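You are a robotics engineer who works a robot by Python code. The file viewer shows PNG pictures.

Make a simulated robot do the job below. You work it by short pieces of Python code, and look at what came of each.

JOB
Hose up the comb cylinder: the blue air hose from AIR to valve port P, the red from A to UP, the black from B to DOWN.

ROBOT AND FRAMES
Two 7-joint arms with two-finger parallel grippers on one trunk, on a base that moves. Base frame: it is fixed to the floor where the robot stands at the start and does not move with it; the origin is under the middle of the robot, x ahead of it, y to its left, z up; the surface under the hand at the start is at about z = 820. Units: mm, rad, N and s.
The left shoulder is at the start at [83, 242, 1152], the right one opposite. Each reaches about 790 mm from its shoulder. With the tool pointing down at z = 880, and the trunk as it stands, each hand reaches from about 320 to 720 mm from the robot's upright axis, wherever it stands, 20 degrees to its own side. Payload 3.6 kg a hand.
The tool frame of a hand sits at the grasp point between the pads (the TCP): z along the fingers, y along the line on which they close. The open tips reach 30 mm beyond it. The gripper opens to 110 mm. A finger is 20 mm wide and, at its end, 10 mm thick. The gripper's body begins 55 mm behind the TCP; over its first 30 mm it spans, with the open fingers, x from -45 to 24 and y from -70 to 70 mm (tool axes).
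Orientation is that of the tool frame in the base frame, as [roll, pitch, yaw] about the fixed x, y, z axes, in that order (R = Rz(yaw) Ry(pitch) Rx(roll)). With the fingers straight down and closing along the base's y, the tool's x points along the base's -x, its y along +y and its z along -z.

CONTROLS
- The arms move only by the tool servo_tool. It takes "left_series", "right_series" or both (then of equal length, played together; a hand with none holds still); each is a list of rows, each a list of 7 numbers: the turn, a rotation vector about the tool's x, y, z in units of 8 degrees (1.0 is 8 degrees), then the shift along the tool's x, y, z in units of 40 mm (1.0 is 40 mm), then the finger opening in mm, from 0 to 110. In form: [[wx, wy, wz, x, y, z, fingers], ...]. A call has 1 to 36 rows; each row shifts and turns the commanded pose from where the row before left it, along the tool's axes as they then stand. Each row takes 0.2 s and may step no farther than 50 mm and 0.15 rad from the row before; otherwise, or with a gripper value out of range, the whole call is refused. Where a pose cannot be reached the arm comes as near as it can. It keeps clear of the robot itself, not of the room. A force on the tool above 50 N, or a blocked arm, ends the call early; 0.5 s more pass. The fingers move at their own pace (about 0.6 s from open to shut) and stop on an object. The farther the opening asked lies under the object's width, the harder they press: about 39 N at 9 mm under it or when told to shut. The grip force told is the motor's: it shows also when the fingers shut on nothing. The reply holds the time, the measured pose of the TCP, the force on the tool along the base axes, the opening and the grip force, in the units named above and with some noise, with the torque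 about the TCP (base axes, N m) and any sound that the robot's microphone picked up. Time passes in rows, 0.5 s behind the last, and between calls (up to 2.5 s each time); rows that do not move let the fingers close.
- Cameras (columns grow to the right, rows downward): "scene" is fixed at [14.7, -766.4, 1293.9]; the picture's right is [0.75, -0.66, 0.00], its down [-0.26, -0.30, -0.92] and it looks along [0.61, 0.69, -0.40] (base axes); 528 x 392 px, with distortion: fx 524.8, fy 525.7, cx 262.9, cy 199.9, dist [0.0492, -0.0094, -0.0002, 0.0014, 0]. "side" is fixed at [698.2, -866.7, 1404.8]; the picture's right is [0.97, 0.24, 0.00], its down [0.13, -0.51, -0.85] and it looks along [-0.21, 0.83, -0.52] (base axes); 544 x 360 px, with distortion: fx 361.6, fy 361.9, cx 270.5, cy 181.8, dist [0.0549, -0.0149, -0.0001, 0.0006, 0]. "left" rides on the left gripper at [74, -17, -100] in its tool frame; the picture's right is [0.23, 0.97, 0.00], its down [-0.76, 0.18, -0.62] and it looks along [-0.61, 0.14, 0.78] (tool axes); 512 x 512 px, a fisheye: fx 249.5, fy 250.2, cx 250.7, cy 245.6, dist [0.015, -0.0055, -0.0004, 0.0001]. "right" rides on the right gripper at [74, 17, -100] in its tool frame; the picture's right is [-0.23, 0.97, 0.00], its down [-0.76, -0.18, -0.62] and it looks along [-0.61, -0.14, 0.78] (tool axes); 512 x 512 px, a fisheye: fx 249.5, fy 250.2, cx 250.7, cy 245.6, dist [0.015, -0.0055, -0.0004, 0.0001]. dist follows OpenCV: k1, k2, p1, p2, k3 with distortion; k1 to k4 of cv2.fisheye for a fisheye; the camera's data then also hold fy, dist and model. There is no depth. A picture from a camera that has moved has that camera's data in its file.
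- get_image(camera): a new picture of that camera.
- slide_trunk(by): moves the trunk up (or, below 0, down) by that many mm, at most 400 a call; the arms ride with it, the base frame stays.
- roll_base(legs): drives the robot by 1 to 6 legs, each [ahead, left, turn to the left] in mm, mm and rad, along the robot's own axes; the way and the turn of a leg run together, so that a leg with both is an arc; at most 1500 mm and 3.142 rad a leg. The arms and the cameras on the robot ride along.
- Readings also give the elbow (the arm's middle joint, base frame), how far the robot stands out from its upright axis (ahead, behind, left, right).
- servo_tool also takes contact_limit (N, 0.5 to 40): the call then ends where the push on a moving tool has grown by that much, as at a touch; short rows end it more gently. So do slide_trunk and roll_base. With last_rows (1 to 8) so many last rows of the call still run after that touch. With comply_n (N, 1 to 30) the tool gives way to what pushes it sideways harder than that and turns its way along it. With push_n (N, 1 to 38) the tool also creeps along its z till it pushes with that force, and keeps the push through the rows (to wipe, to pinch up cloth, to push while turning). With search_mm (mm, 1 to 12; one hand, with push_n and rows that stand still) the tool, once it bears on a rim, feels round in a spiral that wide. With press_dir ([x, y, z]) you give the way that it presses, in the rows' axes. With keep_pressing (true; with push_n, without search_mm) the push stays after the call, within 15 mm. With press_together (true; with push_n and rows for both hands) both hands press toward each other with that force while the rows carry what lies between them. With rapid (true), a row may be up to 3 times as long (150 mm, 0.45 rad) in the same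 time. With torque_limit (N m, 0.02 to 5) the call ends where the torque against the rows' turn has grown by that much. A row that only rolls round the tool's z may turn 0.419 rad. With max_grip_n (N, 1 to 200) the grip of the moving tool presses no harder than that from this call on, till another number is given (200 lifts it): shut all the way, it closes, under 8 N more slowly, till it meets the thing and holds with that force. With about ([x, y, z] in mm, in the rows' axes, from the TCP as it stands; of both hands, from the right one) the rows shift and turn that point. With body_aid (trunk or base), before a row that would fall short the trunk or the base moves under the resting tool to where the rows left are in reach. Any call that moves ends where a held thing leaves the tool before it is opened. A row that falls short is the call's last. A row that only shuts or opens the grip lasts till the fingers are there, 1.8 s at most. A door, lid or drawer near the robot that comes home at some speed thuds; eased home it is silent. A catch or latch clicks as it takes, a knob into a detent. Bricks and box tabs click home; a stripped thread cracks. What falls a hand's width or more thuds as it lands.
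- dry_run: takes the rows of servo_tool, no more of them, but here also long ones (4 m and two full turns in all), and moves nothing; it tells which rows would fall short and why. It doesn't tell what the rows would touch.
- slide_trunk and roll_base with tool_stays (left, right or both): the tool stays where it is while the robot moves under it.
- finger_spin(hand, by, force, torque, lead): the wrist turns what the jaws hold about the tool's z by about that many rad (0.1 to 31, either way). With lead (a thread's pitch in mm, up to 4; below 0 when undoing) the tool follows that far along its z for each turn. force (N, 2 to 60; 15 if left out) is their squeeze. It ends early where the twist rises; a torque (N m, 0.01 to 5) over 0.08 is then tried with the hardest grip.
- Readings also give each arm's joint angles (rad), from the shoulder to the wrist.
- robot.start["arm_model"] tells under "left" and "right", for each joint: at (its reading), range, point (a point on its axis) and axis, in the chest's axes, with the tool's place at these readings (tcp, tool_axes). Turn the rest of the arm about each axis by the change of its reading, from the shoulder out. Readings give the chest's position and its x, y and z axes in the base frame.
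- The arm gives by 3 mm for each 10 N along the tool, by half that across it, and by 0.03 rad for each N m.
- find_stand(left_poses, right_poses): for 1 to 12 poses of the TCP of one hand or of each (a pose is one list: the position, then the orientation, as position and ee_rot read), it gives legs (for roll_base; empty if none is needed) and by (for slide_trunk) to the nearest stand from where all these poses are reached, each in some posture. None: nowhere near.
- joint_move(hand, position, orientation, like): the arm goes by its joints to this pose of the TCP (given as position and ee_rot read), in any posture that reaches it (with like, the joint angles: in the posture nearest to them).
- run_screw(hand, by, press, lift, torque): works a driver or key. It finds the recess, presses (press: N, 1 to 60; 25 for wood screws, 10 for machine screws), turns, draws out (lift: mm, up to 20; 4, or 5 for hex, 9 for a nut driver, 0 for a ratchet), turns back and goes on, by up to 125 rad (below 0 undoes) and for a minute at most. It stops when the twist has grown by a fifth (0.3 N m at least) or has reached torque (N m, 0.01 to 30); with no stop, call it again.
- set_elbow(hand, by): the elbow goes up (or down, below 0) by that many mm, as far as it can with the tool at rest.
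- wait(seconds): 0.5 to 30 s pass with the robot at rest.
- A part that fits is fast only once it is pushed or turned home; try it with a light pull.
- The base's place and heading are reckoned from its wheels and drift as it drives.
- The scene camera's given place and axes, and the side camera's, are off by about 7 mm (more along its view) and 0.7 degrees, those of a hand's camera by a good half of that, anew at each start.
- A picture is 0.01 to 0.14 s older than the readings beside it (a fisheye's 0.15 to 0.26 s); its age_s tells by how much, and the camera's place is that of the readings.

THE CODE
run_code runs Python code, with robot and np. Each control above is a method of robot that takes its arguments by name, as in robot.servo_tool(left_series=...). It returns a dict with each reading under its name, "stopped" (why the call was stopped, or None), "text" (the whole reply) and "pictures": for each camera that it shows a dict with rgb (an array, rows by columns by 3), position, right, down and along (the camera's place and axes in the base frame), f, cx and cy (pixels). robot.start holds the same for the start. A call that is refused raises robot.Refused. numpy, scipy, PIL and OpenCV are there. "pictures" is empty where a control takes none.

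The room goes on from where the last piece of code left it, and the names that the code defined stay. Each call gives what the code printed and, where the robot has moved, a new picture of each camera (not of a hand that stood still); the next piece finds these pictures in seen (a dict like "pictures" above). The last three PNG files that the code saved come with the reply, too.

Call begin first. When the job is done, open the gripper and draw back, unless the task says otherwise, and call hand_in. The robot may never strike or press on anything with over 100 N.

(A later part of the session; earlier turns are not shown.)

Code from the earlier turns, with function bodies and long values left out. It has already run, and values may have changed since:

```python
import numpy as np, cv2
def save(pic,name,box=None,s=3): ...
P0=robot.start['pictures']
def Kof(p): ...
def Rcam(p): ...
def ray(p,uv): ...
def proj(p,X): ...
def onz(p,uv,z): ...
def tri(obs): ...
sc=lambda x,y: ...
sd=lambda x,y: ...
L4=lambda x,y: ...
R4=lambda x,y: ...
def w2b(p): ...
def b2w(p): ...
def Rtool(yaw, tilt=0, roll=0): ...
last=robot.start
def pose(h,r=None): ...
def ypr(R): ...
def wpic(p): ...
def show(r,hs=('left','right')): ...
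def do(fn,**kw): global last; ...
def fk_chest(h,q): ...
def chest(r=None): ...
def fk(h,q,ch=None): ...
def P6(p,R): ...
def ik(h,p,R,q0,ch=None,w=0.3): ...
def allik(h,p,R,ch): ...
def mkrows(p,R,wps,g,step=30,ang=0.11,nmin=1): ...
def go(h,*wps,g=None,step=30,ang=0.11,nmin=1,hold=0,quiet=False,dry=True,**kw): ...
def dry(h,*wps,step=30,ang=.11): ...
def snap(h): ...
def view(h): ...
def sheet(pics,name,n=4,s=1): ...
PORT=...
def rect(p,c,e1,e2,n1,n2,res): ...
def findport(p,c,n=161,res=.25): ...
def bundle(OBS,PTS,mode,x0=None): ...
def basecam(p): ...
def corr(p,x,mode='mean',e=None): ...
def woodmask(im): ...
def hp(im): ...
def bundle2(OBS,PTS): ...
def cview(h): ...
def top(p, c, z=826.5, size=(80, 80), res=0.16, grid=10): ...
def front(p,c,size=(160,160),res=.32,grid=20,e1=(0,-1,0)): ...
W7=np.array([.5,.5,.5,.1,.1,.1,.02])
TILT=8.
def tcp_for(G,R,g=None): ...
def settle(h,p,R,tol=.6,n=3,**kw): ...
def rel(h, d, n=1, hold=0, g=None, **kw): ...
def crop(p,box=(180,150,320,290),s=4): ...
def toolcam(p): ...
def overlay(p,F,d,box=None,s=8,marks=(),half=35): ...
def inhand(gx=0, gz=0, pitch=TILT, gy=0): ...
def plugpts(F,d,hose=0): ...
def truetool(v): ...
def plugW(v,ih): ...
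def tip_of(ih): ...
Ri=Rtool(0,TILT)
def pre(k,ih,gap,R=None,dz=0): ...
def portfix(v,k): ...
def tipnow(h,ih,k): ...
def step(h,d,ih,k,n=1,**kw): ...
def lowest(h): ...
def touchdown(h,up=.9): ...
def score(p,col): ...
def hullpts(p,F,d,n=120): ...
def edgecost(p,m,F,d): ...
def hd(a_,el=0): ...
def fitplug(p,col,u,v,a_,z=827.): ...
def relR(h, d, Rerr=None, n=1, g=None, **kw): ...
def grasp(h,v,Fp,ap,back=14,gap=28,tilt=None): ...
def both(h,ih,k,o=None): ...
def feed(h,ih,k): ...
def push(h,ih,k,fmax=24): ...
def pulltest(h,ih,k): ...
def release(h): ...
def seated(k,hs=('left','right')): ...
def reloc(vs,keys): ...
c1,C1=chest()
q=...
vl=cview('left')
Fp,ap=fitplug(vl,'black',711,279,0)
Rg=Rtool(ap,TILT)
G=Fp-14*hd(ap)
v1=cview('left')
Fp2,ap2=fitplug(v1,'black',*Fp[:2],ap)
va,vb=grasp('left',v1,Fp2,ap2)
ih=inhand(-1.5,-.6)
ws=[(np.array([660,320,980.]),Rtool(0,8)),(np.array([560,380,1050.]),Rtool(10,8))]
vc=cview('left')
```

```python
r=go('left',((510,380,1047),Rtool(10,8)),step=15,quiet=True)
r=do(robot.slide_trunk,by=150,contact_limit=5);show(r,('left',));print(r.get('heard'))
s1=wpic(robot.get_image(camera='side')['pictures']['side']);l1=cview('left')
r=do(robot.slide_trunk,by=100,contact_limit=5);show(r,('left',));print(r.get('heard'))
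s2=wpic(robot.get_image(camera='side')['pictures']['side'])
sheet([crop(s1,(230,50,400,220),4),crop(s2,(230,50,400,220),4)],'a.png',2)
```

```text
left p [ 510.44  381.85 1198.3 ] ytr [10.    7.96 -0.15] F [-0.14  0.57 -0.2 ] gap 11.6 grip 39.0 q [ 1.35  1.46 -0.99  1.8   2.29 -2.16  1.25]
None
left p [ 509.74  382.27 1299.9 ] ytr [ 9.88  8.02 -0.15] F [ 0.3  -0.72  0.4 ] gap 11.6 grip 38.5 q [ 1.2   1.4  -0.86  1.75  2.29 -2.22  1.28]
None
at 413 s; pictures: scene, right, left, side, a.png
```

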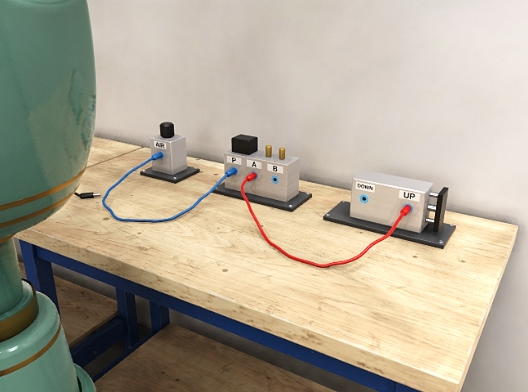

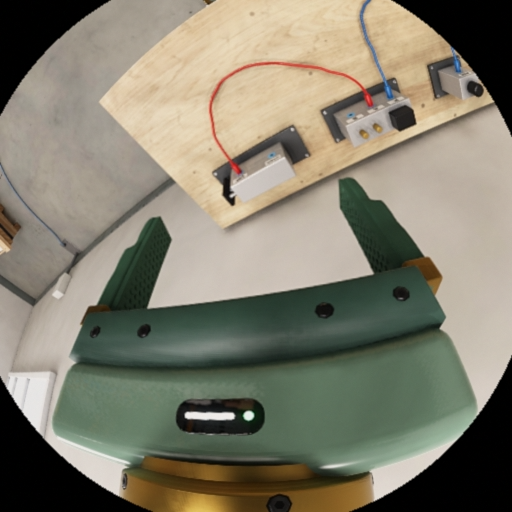

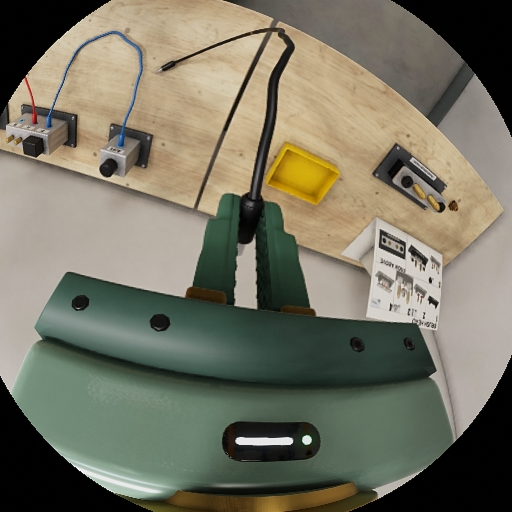

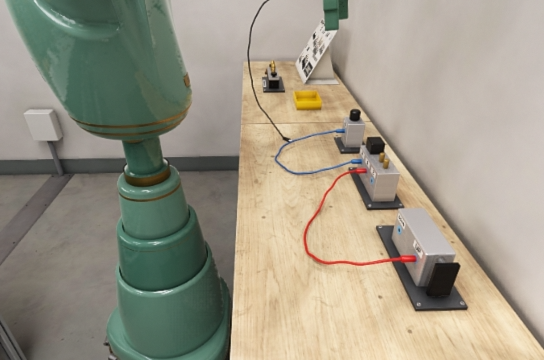

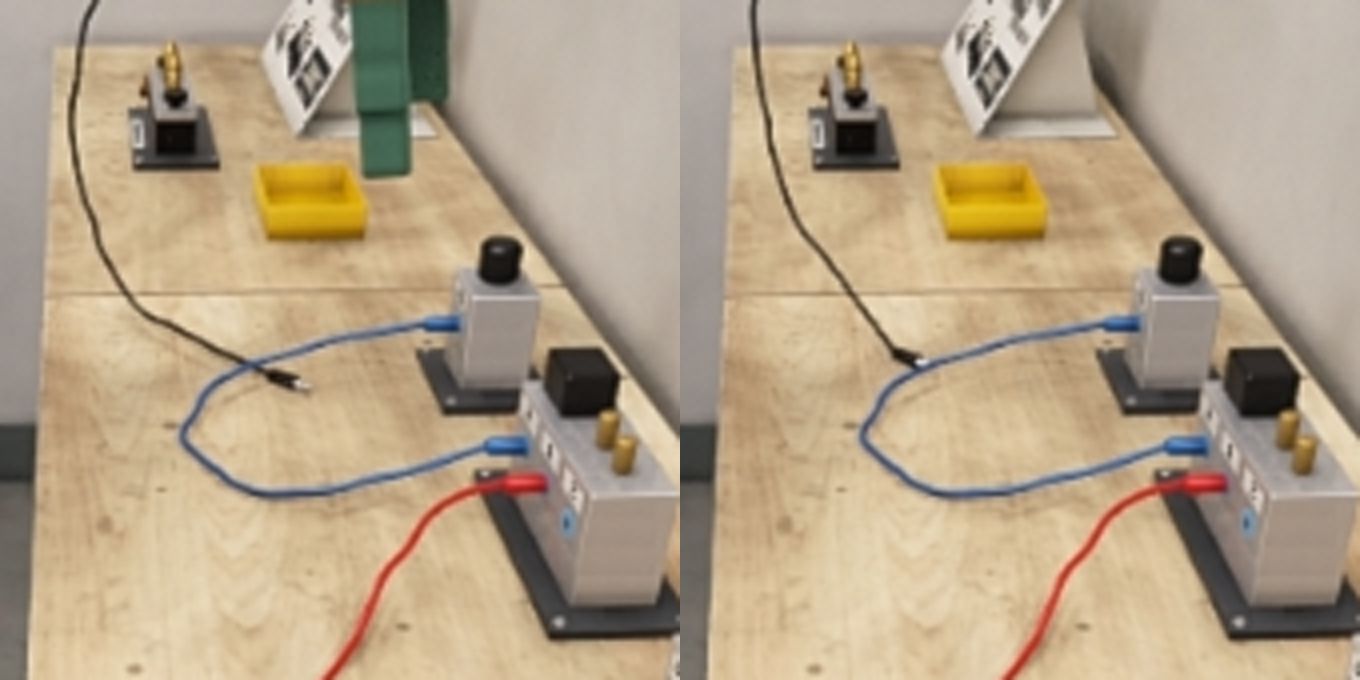

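```python
r=go('left',((540,310,1320),Rtool(5,8)),step=10,quiet=True)
r=do(robot.slide_trunk,by=70,contact_limit=5)
p,R=pose('left')
r=go('left',((570,240,p[2]),Rtool(0,8)),step=10,quiet=True)
r=do(robot.slide_trunk,by=130,contact_limit=5);show(r);print(r.get('heard'),r['trunk travel left (down, up)'])
r=do(robot.wait,seconds=2)
```

```text
left p [ 570.09  241.06 1519.3 ] ytr [ 0.24  8.02 -0.32] F [-0.07  0.12  0.1 ] gap 11.6 grip 38.6 q [ 1.73  1.06 -1.45  1.71  2.32 -2.1   1.38]
right p [ 559.32 -372.19 1530.6 ] ytr [-19.96   7.85  -0.03] F [ 0.43  0.71 -0.2 ] gap 109.7 grip 0.0 q [ 2.06  0.87 -1.85  1.79 -1.99  1.89 -2.52]
None [-720.0, 44.0]
at 433 s; pictures: scene, right, left, side
```

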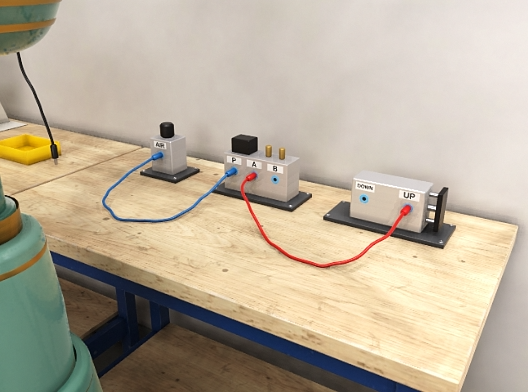

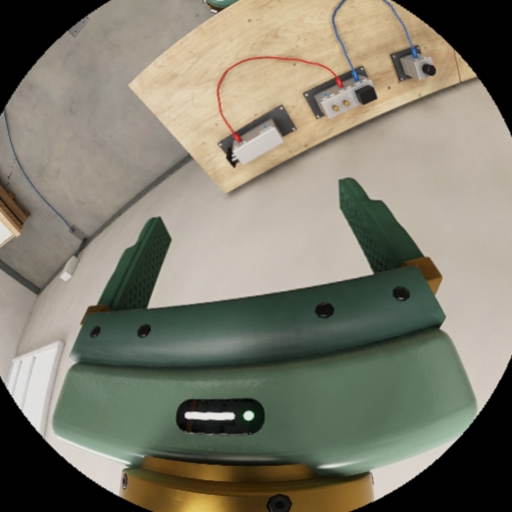

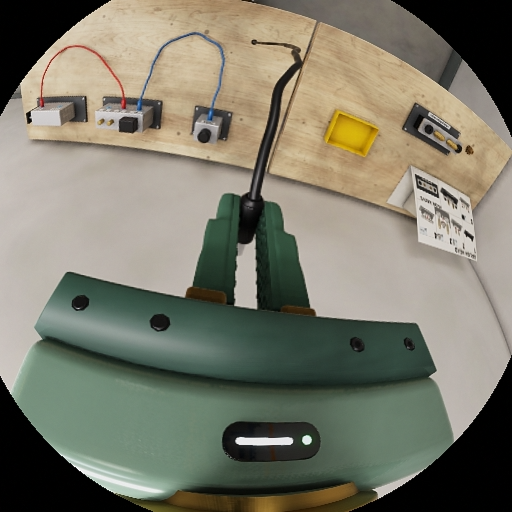

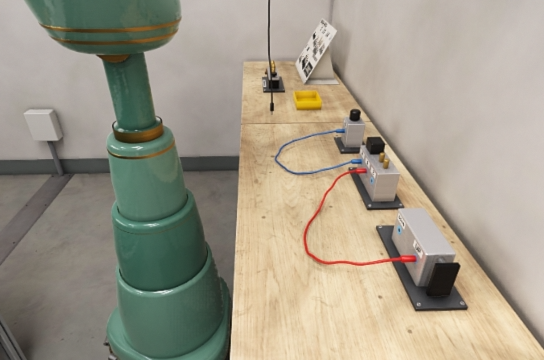

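```python
def fixedpics():
    return wpic(robot.get_image(camera='scene')['pictures']['scene']),wpic(robot.get_image(camera='side')['pictures']['side'])
scp,sdp=fixedpics()
print(tri([(scp,(55,156)),(sdp,(272,108))]))
wr=(np.array([520,-620,1530.]),Rtool(-30,8));dry('right',wr)
r=go('right',wr,step=25,quiet=True)
wl=[(np.array([560,0,1520.]),Rtool(0,8)),(np.array([550,-170,1520.]),Rtool(-10,8))];dry('left',*wl)
```

```text
(array([481.16, 217.17, 936.46]), array([11.12, 11.12]))
every row is in reach
every row is in reach
at 436 s; pictures: scene, right, side
```

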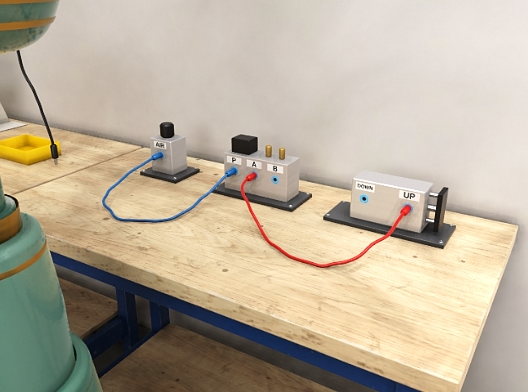

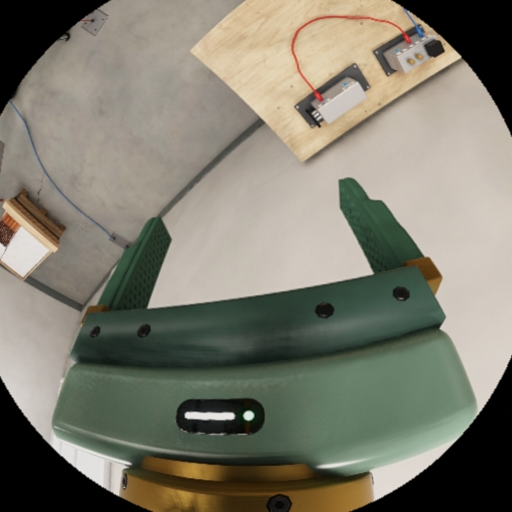

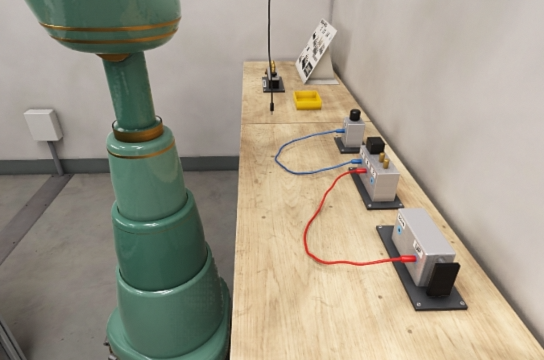

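```python
r=go('left',*wl,step=12)
r=do(robot.roll_base,legs=[[0,-280,0]],contact_limit=10);show(r);print(b2w(list(r['robot x, y, heading'][:2])+[0]),r['robot x, y, heading'],r.get('heard'))
r=do(robot.wait,seconds=3)
```

```text
left p [ 549.3  -173.06 1517.2 ] ytr [-10.27   7.85   0.37] F [-0.26  0.18 -0.2 ] gap 11.6 grip 38.6 q [ 1.8  -0.   -1.54  1.35  2.29 -1.96  1.81]
   left joints allow a turn about the tool's z of : [5.236, -1.745]
   err [-0.7  -3.06 -2.8 ] [ 0.39  0.08 -0.27]
left p [ 547.42 -462.77 1517.1 ] ytr [-10.55   7.96   0.43] F [-0.17  0.47 -0.6 ] gap 11.6 grip 39.2 q [ 1.8  -0.   -1.54  1.35  2.3  -1.96  1.81]
right p [ 516.86 -908.51 1531.7 ] ytr [-30.31   8.14   0.15] F [0.15 0.16 0.3 ] gap 109.7 grip 0.2 q [ 2.56  1.26 -2.45  1.59 -2.01  1.88 -3.  ]
[ 107.67 -392.43    0.  ] [217.7, -343.8, 0.294] None
at 453 s; pictures: scene, right, left, side
```

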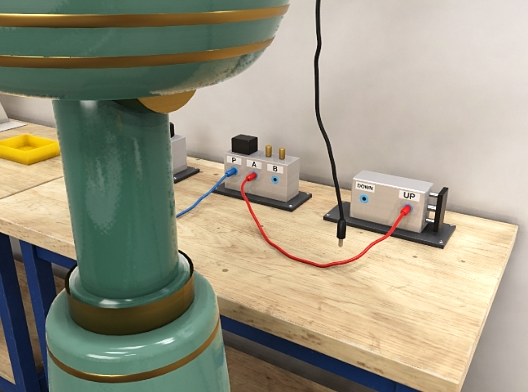

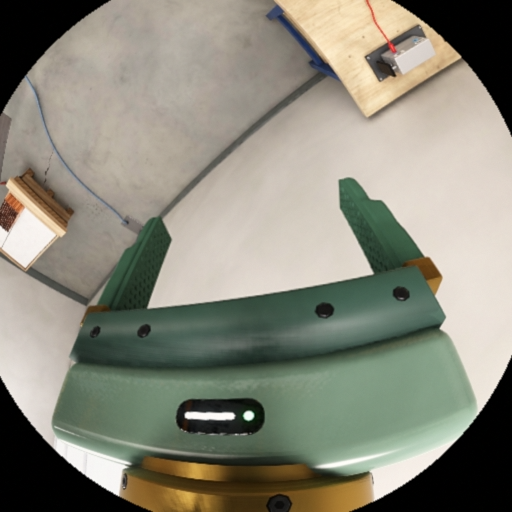

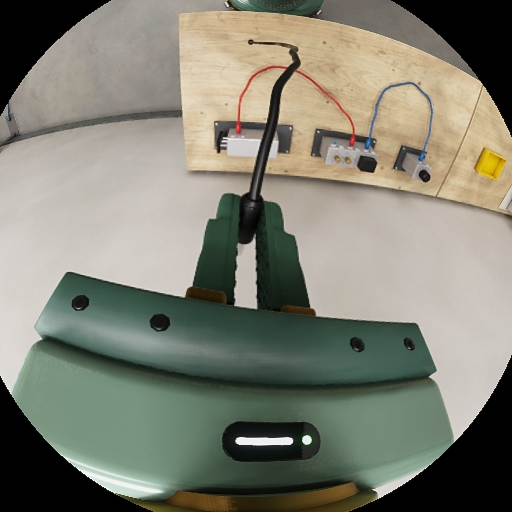

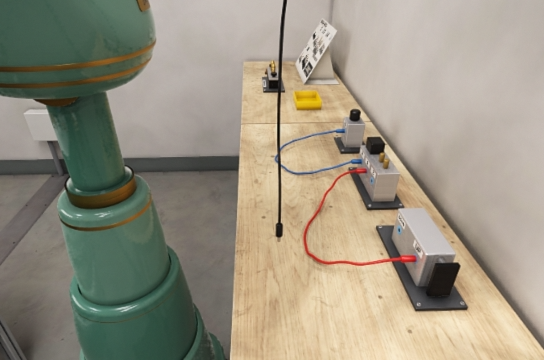

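```python
scp,sdp=fixedpics()
print(tri([(scp,(341,246)),(sdp,(279,241))]))
w=(np.array([545,-530,1517.]),Rtool(-10,8));dry('left',w)
r=go('left',w,step=8,quiet=True)
r=do(robot.slide_trunk,by=-100,contact_limit=5);show(r,('left',));print(r.get('heard'))
r=do(robot.wait,seconds=1)
```

```text
(array([ 459.31, -466.12,  910.49]), array([2.75, 2.75]))
every row is in reach
left p [ 545.59 -531.02 1417.9 ] ytr [-9.83  7.91 -0.2 ] F [-1.07 -0.41 -0.8 ] gap 11.6 grip 38.8 q [ 1.84 -0.23 -1.58  1.08  2.32 -1.9   1.75]
None
at 464 s; pictures: scene, right, left, side
```

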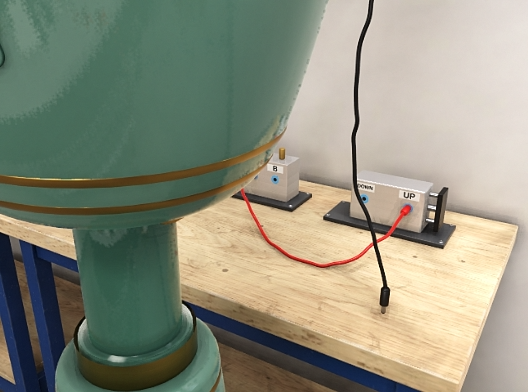

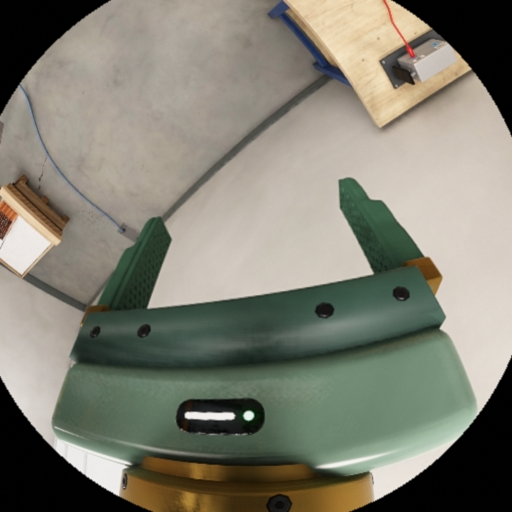

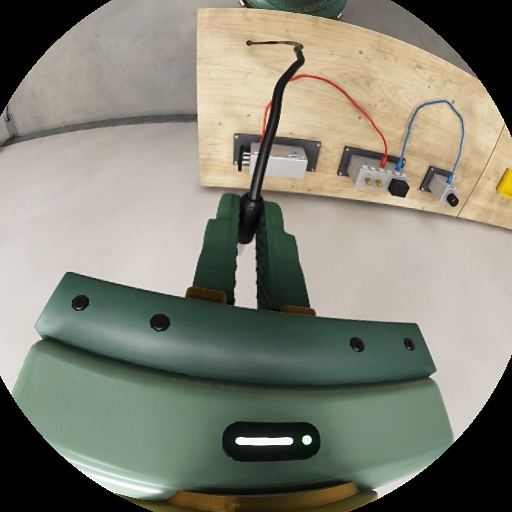

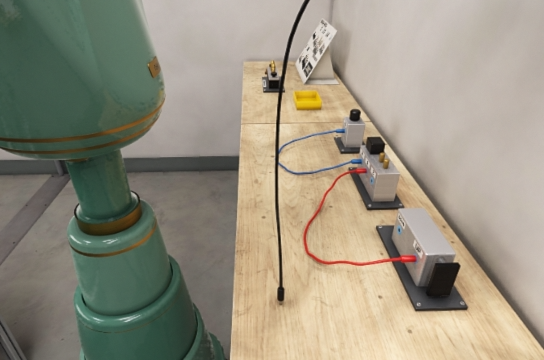

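```python
r=go('left',((545,-440,1385),Rtool(-5,8)),((545,-400,1345),Rtool(0,8)),step=10,quiet=True)
s1=fixedpics()
r=do(robot.slide_trunk,by=-50,contact_limit=5)
p,R=pose('left');r=go('left',((545,-350,p[2]),Rtool(0,8)),step=10,quiet=True)
r=do(robot.slide_trunk,by=-60,contact_limit=5)
p,R=pose('left');r=go('left',((545,-290,p[2]),Rtool(0,8)),step=10,quiet=True)
r=do(robot.slide_trunk,by=-60,contact_limit=5)
show(r);print(r['trunk travel left (down, up)'],r.get('heard'))
sheet([s1[1]],'a.png',1,1.5)
```

```text
left p [ 545.4  -289.82 1175.1 ] ytr [-0.25  7.85 -0.09] F [-0.82 -0.27 -0.2 ] gap 11.6 grip 39.0 q [ 2.03  0.5  -1.98  1.91  2.14 -1.47  1.76]
right p [ 517.33 -909.7  1261.2 ] ytr [-30.31   8.14   0.15] F [-0.35 -0.1  -0.8 ] gap 109.7 grip 0.0 q [ 2.71  1.31 -2.52  1.66 -2.04  1.92 -3.  ]
[-449.0, 314.0] None
at 484 s; pictures: scene, right, left, side, a.png
```

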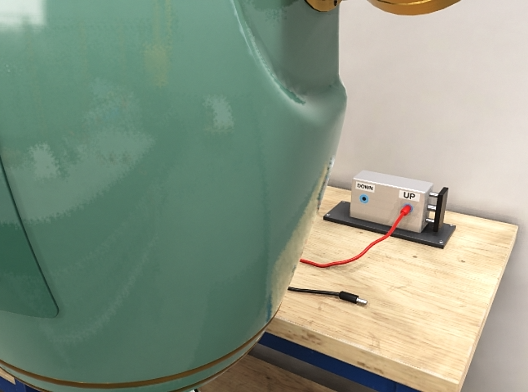

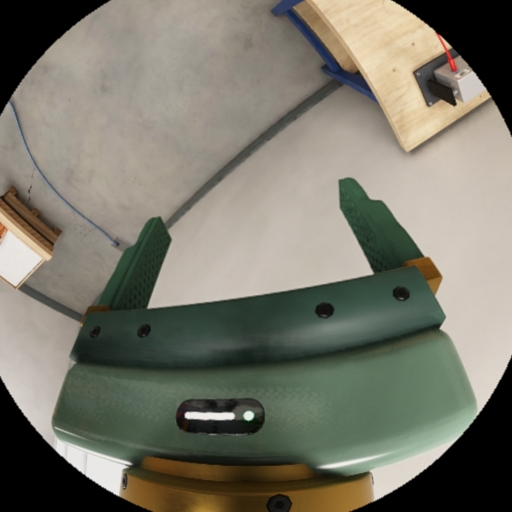

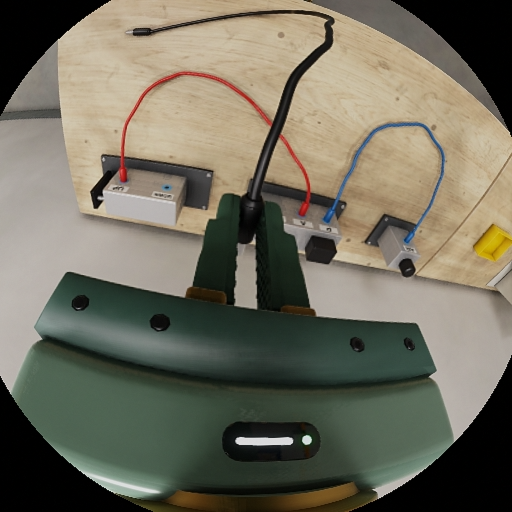

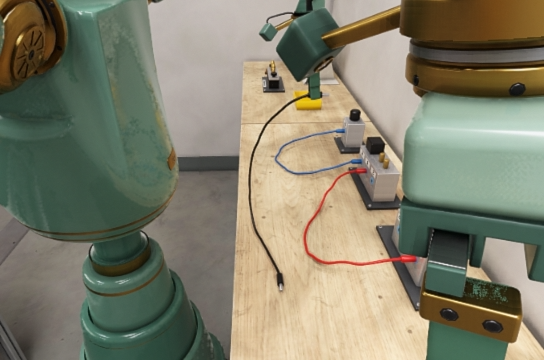

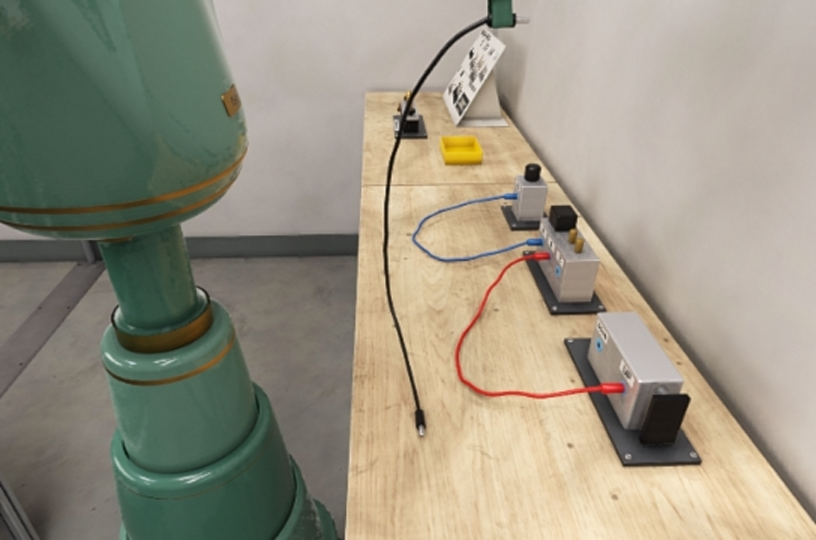

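```python
r=go('right',((540,-680,1262),Rtool(-40,8)),step=25,quiet=True)
r=go('left',((590,-250,1175),Rtool(0,8)),step=10,quiet=True)
r=do(robot.slide_trunk,by=-80,contact_limit=5)
p,R=pose('left');r=go('left',((630,-215,p[2]),Rtool(0,8)),step=10,quiet=True)
r=do(robot.slide_trunk,by=-100,contact_limit=5)
show(r);print(r['trunk travel left (down, up)'],r.get('heard'))
vs=[cview('left')]
r=go('left',((655,-205,940),Rtool(0,8)),step=10,quiet=True)
vs.append(cview('left'))
r=go('right',((600,-470,1000),Rtool(-10,20)),step=25);vs.append(cview('right'))
reloc(vs,['B','DOWN']);print(PORT)
```

```text
left p [ 630.36 -214.05  995.2 ] ytr [-0.1   8.19  0.15] F [ 0.56  0.46 -0.9 ] gap 11.6 grip 39.3 q [ 2.    0.71 -1.81  1.83  2.11 -1.67  1.61]
right p [ 539.72 -680.85 1080.7 ] ytr [-40.19   8.02  -0.09] F [ 0.23 -0.28 -0.2 ] gap 109.7 grip 0.0 q [ 2.21  1.06 -1.72  2.11 -2.1   2.1  -2.13]
[-269.0, 494.0] None
right p [ 601.44 -471.44  999.8 ] ytr [-10.14  19.82   0.03] F [0.12 0.38 0.6 ] gap 109.7 grip 0.0 q [ 1.97  0.42 -1.74  1.93 -2.3   1.76 -2.  ]
   right joints allow a turn about the tool's z of : [5.411, -1.222]
   err [ 1.44 -1.44 -0.2 ] [ 0.06  0.17 -0.14]
3 shift [-1.71 -7.07  0.09 -0.01] rms 0.2655340789540662
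{'AIR': array([738.22, 128.01, 879.68]), 'P': array([737.98, -97.08, 879.58]), 'A': array([ 737.72, -152.14,  879.61]), 'B': array([ 737.81, -207.01,  879.58]), 'DOWN': array([ 737.83, -417.33,  879.35]), 'UP': array([ 738.11, -507.9 ,  879.18])}
at 508 s; pictures: scene, right, left, side
```

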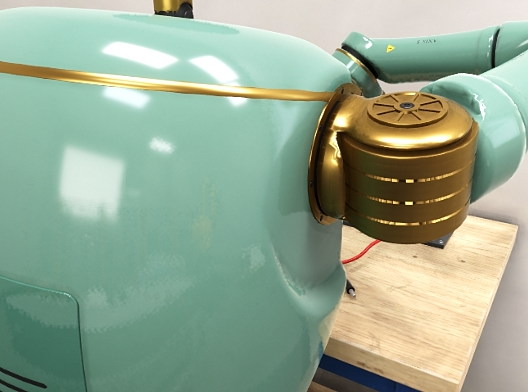

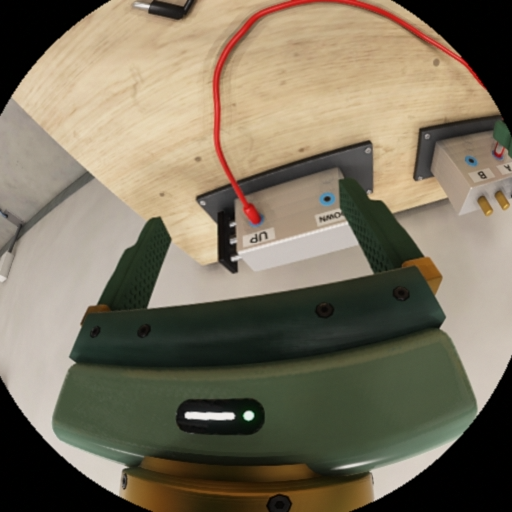

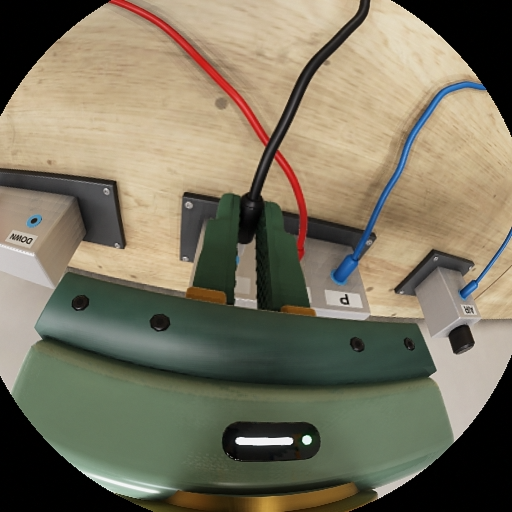

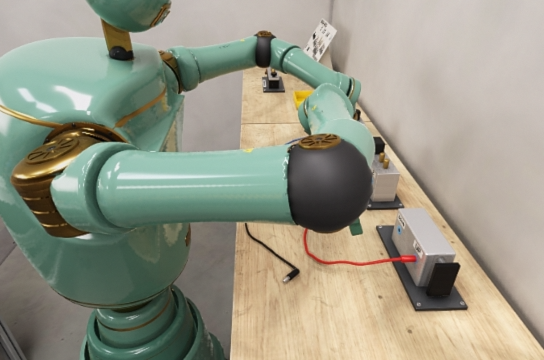

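```python
r=go('right',((540,-670,1120),Rtool(-20,10)),quiet=True)
p=np.array([540,-690,1120.]);R=Rtool(70,10);q0=np.array(last['right_joint angles'])
q,e=ik('right',p,R,[2.1,1.1,-1.6,1.9,2.6,-2.0,0.3],chest(),w=W7);print(q,e)
print([fk('right',q0+(q-q0)*s)[0].round() for s in np.linspace(0,1,7)])
P=P6(p,R)
r=do(robot.joint_move,hand='right',position=P[:3],orientation=P[3:],like=list(q));show(r,('right',))
r=go('left',(pre('B',ih,45,dz=6),Ri),(pre('B',ih,20),Ri),step=12)
wr=[((580,-480,1000),Rtool(72,30)),(np.array([625,-345,940.]),Rtool(72,38))];dry('right',*wr)
r=go('right',*wr,step=25)
vl=cview('left');F,d=plugW(vl,ih);e=F+16*d-PORT['B'];print(e)
rel('left',np.array([-6,0,0.5])-e,n=4,hold=1)
vl,vr=both('left',ih,'B')
```

```text
[ 2.17  1.15 -1.54  1.97  2.69 -2.12  0.39] 7.828991644479174e-05
[array([ 536., -666., 1121.]), array([ 515., -550., 1157.]), array([ 532., -489., 1276.]), array([ 622., -534., 1354.]), array([ 694., -618., 1292.]), array([ 651., -666., 1172.]), array([ 540., -690., 1120.])]
right p [ 539.45 -690.28 1118.9 ] ytr [70.17  9.97 -0.03] F [-0.48 -0.9   0.3 ] gap 109.7 grip 0.0 q [ 2.22  1.15 -1.58  1.97  2.7  -2.11  0.38]
left p [ 684.39 -206.63  903.9 ] ytr [0.06 7.73 0.09] F [-0.44 -0.07  0.7 ] gap 11.6 grip 38.7 q [ 1.77  0.62 -1.8   1.55  1.92 -1.52  1.41]
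   left joints allow a turn about the tool's z of : [4.538, -1.92]
   err [ 0.59  0.38 -0.68] [0.09 0.27 0.06]
every row is in reach
right p [ 627.93 -343.08  939.2 ] ytr [71.95 37.99  0.21] F [-0.46  0.56 -0.2 ] gap 109.7 grip 0.1 q [ 1.54  0.37 -1.5   1.68  1.63 -1.08  0.35]
   right joints allow a turn about the tool's z of : [2.618, -3.316]
   err [ 2.93  1.92 -0.8 ] [ 0.05  0.2  -0.05]
[-20.75   0.81  -0.69]
left tcp [ 697.48 -207.59  905.3 ] G [ 700.99 -207.55  879.69] [0.01 7.79 0.09] F [ 0.32 -0.31 -0.6 ] gap 11.6 38.7 None {}
tip-port [-5.97 -0.8   0.58] [57.3   0.07 -0.18]
at 524 s; pictures: scene, right, left, side, a.png
```

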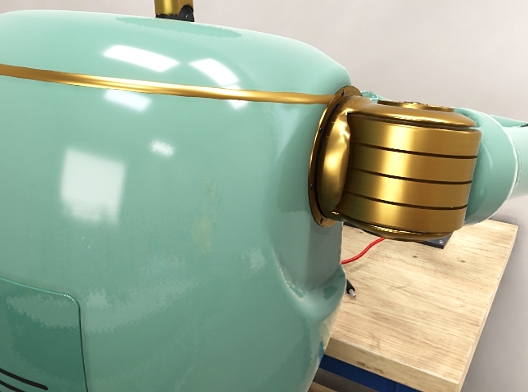

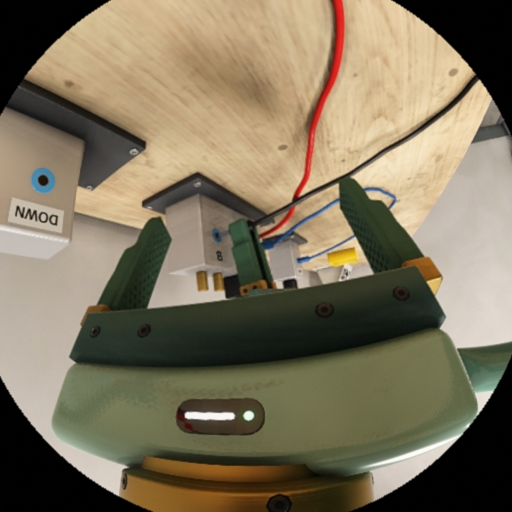

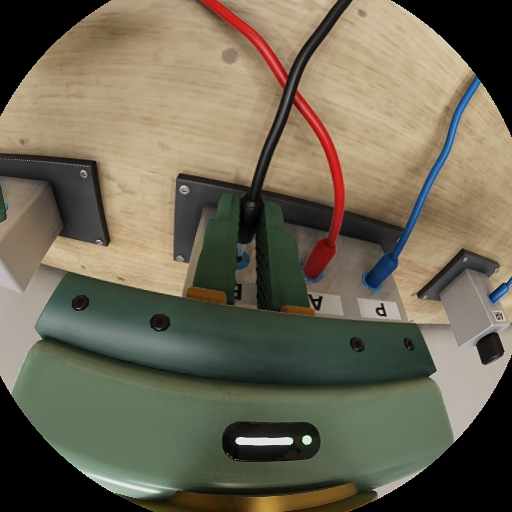

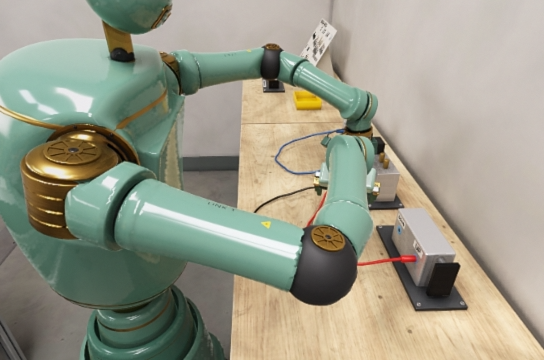

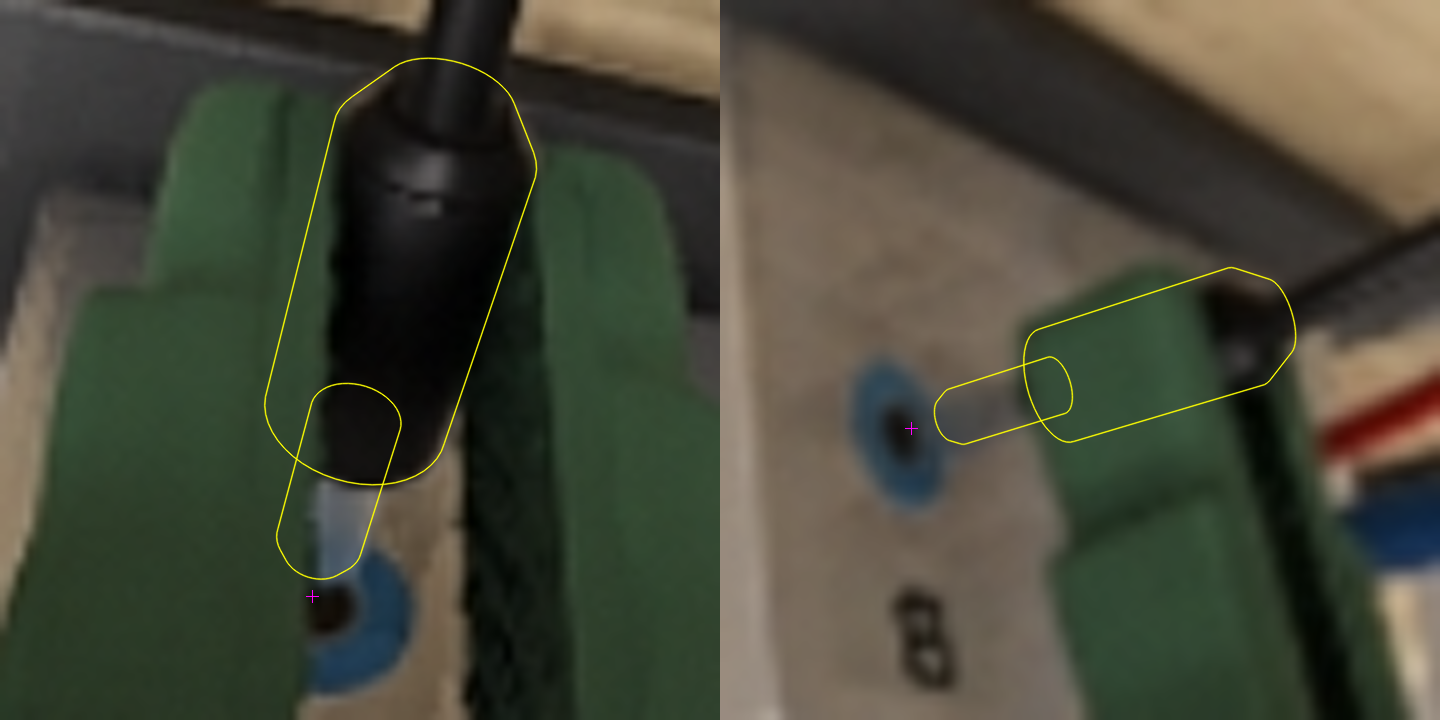

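```python
rel('left',[2,1.7,-.2],n=2,hold=1)
vl,vr=both('left',ih,'B')
c=proj(vr,PORT['B']).astype(int)
im=crop(vr,(c[0]-15,c[1]-18,c[0]+30,c[1]+14),16).astype(float);im=np.clip((im-35)*2.6,0,255).astype(np.uint8);save(im,'b.png',None,1)
```

```text
left tcp [ 698.48 -204.34  907.1 ] G [ 702.01 -204.3   881.49] [0.01 7.85 0.09] F [0.57 0.14 0.3 ] gap 11.6 39.0 None {}
tip-port [-4.93  2.1   2.33] [57.3   0.06 -0.27]
at 526 s; pictures: scene, side, a.png, b.png
```

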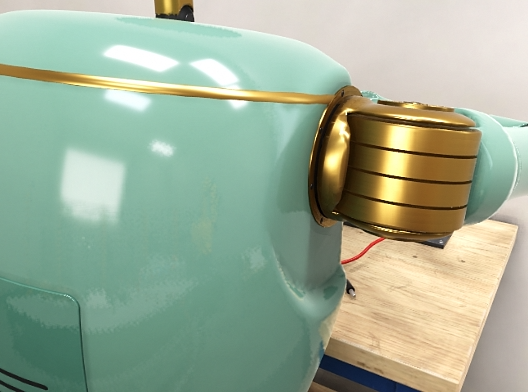

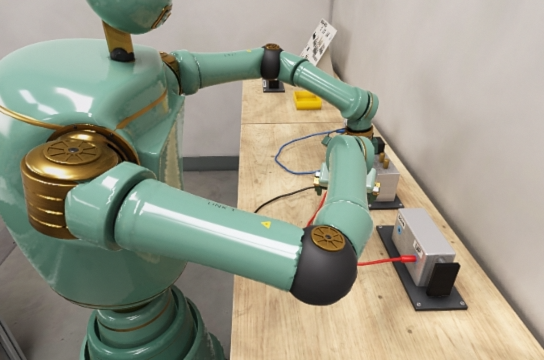

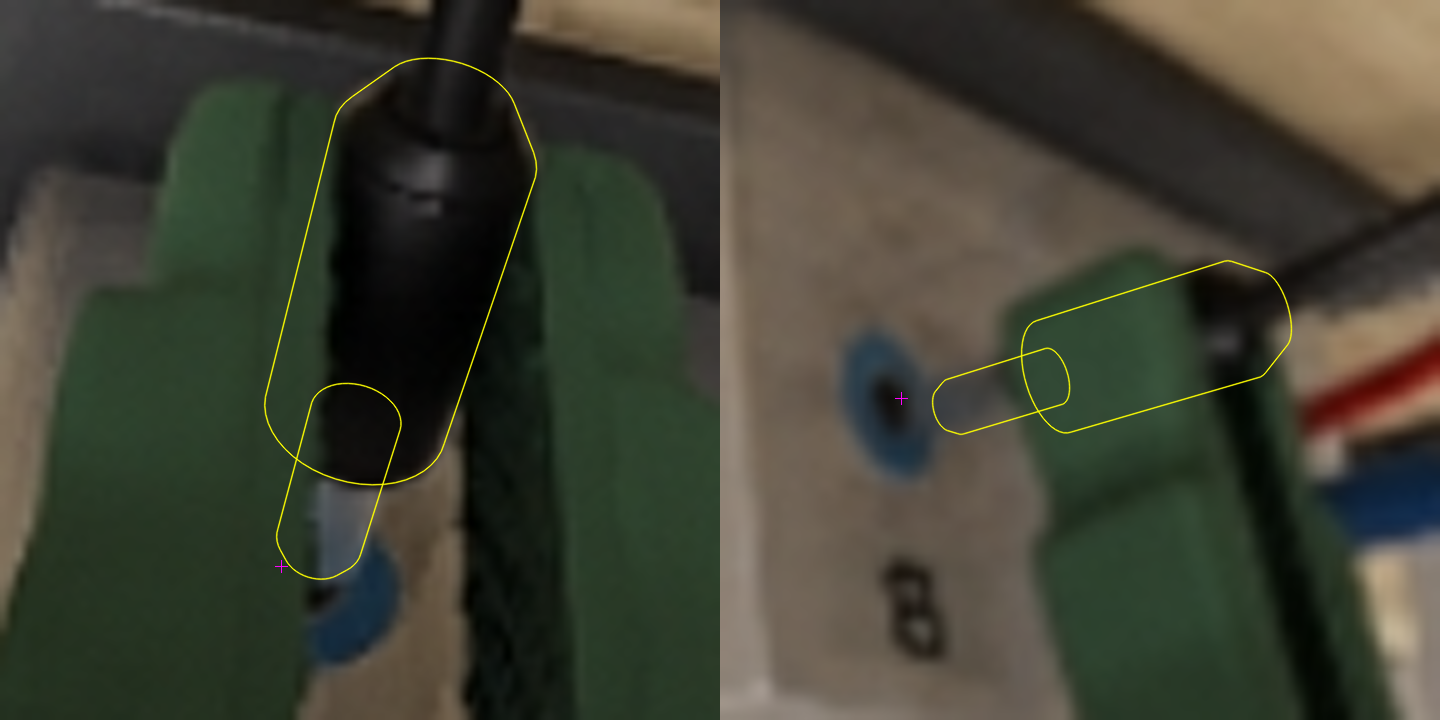

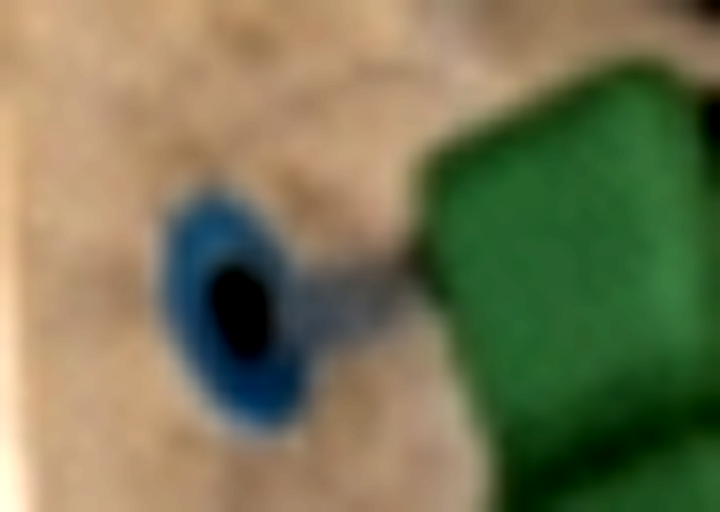

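```python
rel('left',[0,0,-0.6],n=1)
dep=feed('left',ih,'B')
if dep>3.5: sn,F=push('left',ih,'B')
vl,vr=both('left',ih,'B')
```

```text
left tcp [ 698.51 -204.25  907.1 ] G [ 701.98 -204.18  881.49] [0.07 7.73 0.15] F [-0.11  0.66  0.  ] gap 11.6 38.9 None {}
left tcp [ 709.9  -205.96  904.5 ] G [ 713.28 -206.03  878.87] [-0.2   7.51 -0.15] F [ 0.35 -0.21 -1.5 ] gap 11.6 38.8 stopped in row 13 (left hand): the force on the tool changed by as much as was asked; the commanded pose now lies on the row's line, as far along as the tool got {}
[ 5.89  0.87 -0.37] None
tip [ 5.87  0.95 -0.17] F [-2.81 -1.13 -2.98] M [-0.02  0.14 -0.06] gap 11.6  
tip [ 5.31  1.45 -0.34] F [-6.17 -2.46 -3.05] M [-0.05  0.24 -0.11] gap 11.6  
tip [7.98 1.11 0.13] F [-4.   -0.49 -1.21] M [-0.01  0.16 -0.02] gap 11.6  
tip [10.15  1.7  -0.17] F [-4.07 -0.05 -1.06] M [-0.01  0.12 -0.01] gap 11.6  
tip [10.64  1.61 -0.14] F [-5.58 -1.15 -1.04] M [-0.02  0.12  0.  ] gap 11.6  
tip [10.07 -0.49  0.33] F [-8.64 -0.81  0.92] M [0.   0.15 0.  ] gap 11.6  
tip [11.34  0.91  0.26] F [-11.41   0.92   1.36] M [-0.01  0.23  0.04] gap 11.6  
tip [11.   -0.08 -0.14] F [-14.07   0.65   0.7 ] M [-0.01  0.32  0.02] gap 11.6  
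tip [15.11 -0.14  0.39] F [-11.82  -0.19  -1.39] M [-0.    0.3  -0.03] gap 11.6  {'heard': 'snap'}
tip [15.63  0.26  0.22] F [-12.31   0.07   0.63] M [-0.04  0.24  0.01] gap 11.6  
tip [16.07  0.21  0.19] F [-16.59  -0.8   -0.94] M [-0.04  0.32 -0.04] gap 11.6  
tip [16.05  0.15 -0.65] F [-24.31   2.09  -0.54] M [0.05 0.44 0.08] gap 11.6  
tip-port [16.18 -0.05 -0.93] [57.29 -0.17 -1.23]
at 544 s; pictures: scene, left, side, a.png
```

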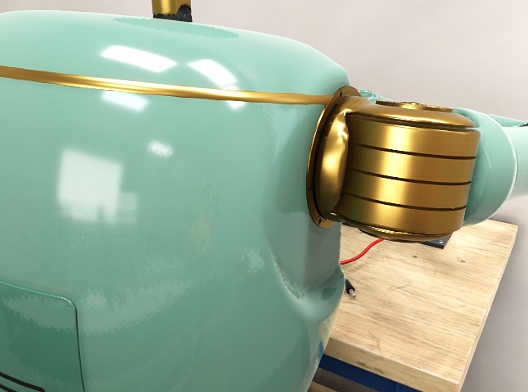

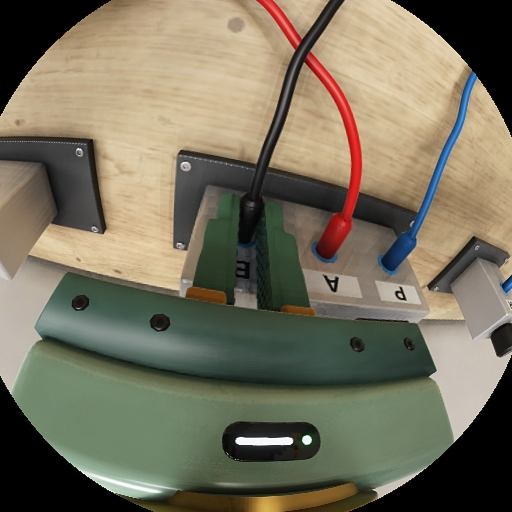

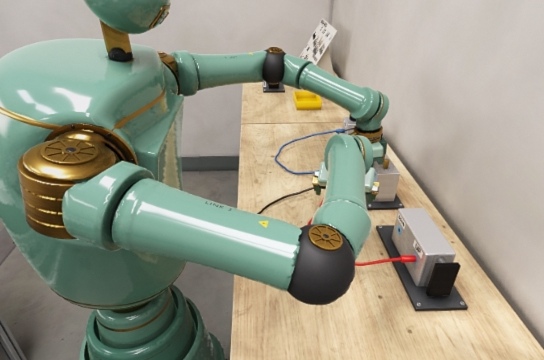

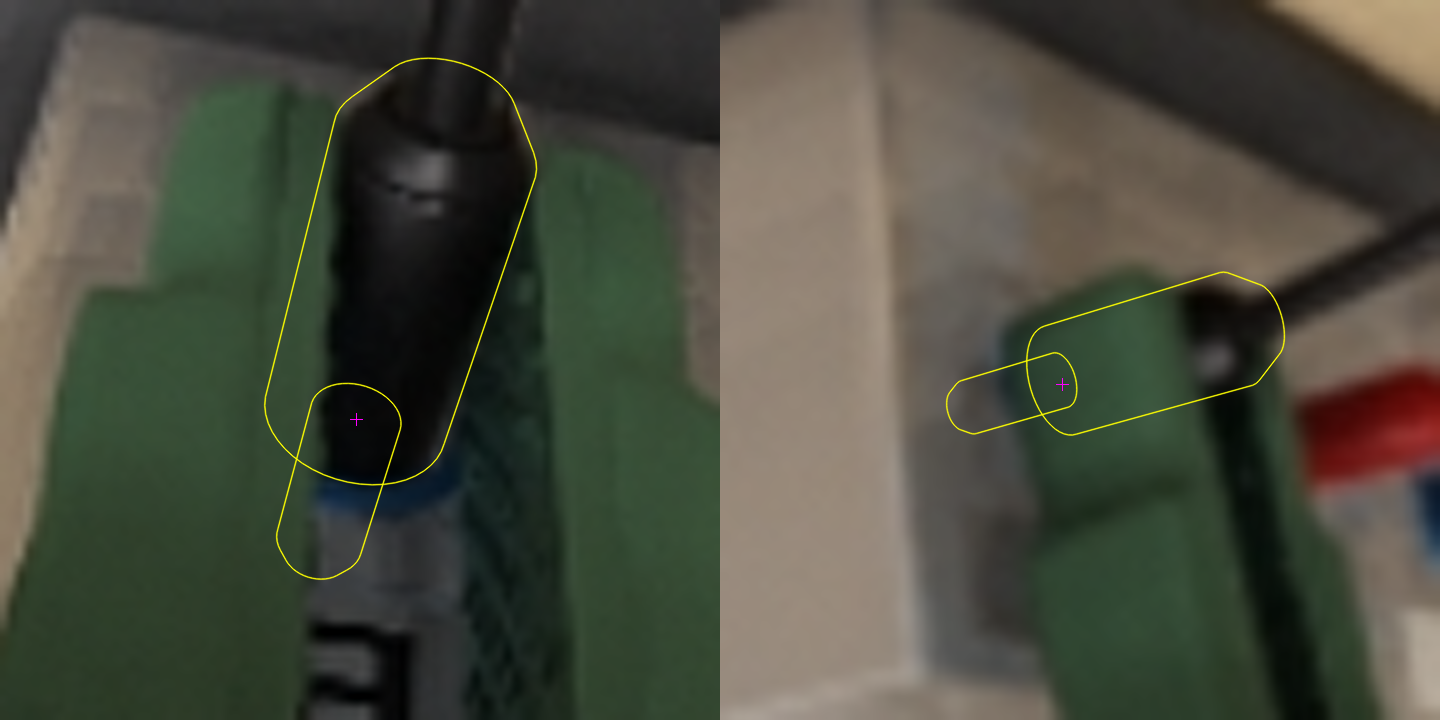

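```python
if pulltest('left',ih,'B'):
    release('left');seated('B')
    r=go('right',((580,-480,1000),Rtool(72,30)),((560,-720,1030),Rtool(70,15)),quiet=True)
    r=go('left',((600,-250,1020),Rtool(-20,8)),((500,-380,1010),Rtool(-90,8)),g=70)
    vl=cview('left')
    save(top(vl,(500,-380),z=824,size=(400,300),res=.4,grid=50),'b.png',None,1)
```

```text
tip [16.14  0.04 -0.51] F [-16.78  -0.74  -1.26] M [-0.02  0.38  0.01] gap 11.6  
tip [16.1   0.07 -0.41] F [-10.92  -0.72   0.11] M [-0.05  0.24 -0.05] gap 11.6  
tip [16.13  0.27 -0.44] F [-4.   -0.6  -0.12] M [ 0.01  0.12 -0.05] gap 11.6  
tip [16.    0.16 -0.54] F [ 1.77 -1.68 -1.6 ] M [ 0.03  0.02 -0.09] gap 11.6  
tip [16.88 -0.25 -0.97] F [ 4.25 -0.67  0.59] M [-0.01 -0.05 -0.01] gap 11.6  
tip [16.81 -0.26 -1.07] F [ 7.22 -3.15 -1.74] M [-0.06 -0.1  -0.12] gap 11.6  
tip [16.86 -0.28 -1.04] F [ 3.7  -2.84 -1.25] M [-0.06 -0.11 -0.08] gap 11.6  
left tcp [ 720.38 -207.59  903.8 ] G [ 724.07 -207.71  878.21] [-0.38  8.19 -0.2 ] F [ 0.28  0.1  -0.15] gap 31.6 0.0 None {}
left tcp [ 707.74 -206.86  912.7 ] G [ 711.38 -206.96  887.11] [ 0.24  8.08 -0.26] F [0.12 0.07 0.4 ] gap 31.6 0.0 None {}
left tcp [ 691.   -205.19  971.8 ] G [ 694.66 -205.3   946.21] [ 0.24  8.14 -0.26] F [ 0.01 -0.32 -0.2 ] gap 31.6 0.0 None {}
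left p [ 497.95 -379.68 1012.5 ] ytr [-90.3    7.85   0.09] F [-0.01  0.32 -0.2 ] gap 69.7 grip 0.1 q [ 1.85  0.39 -1.51  2.03  2.24 -1.78  0.63]
   left joints allow a turn about the tool's z of : [4.363, -3.316]
   err [-2.05  0.32  2.5 ] [ 0.15 -0.09 -0.3 ]
at 564 s; pictures: scene, right, left, side, a.png, b.png
```

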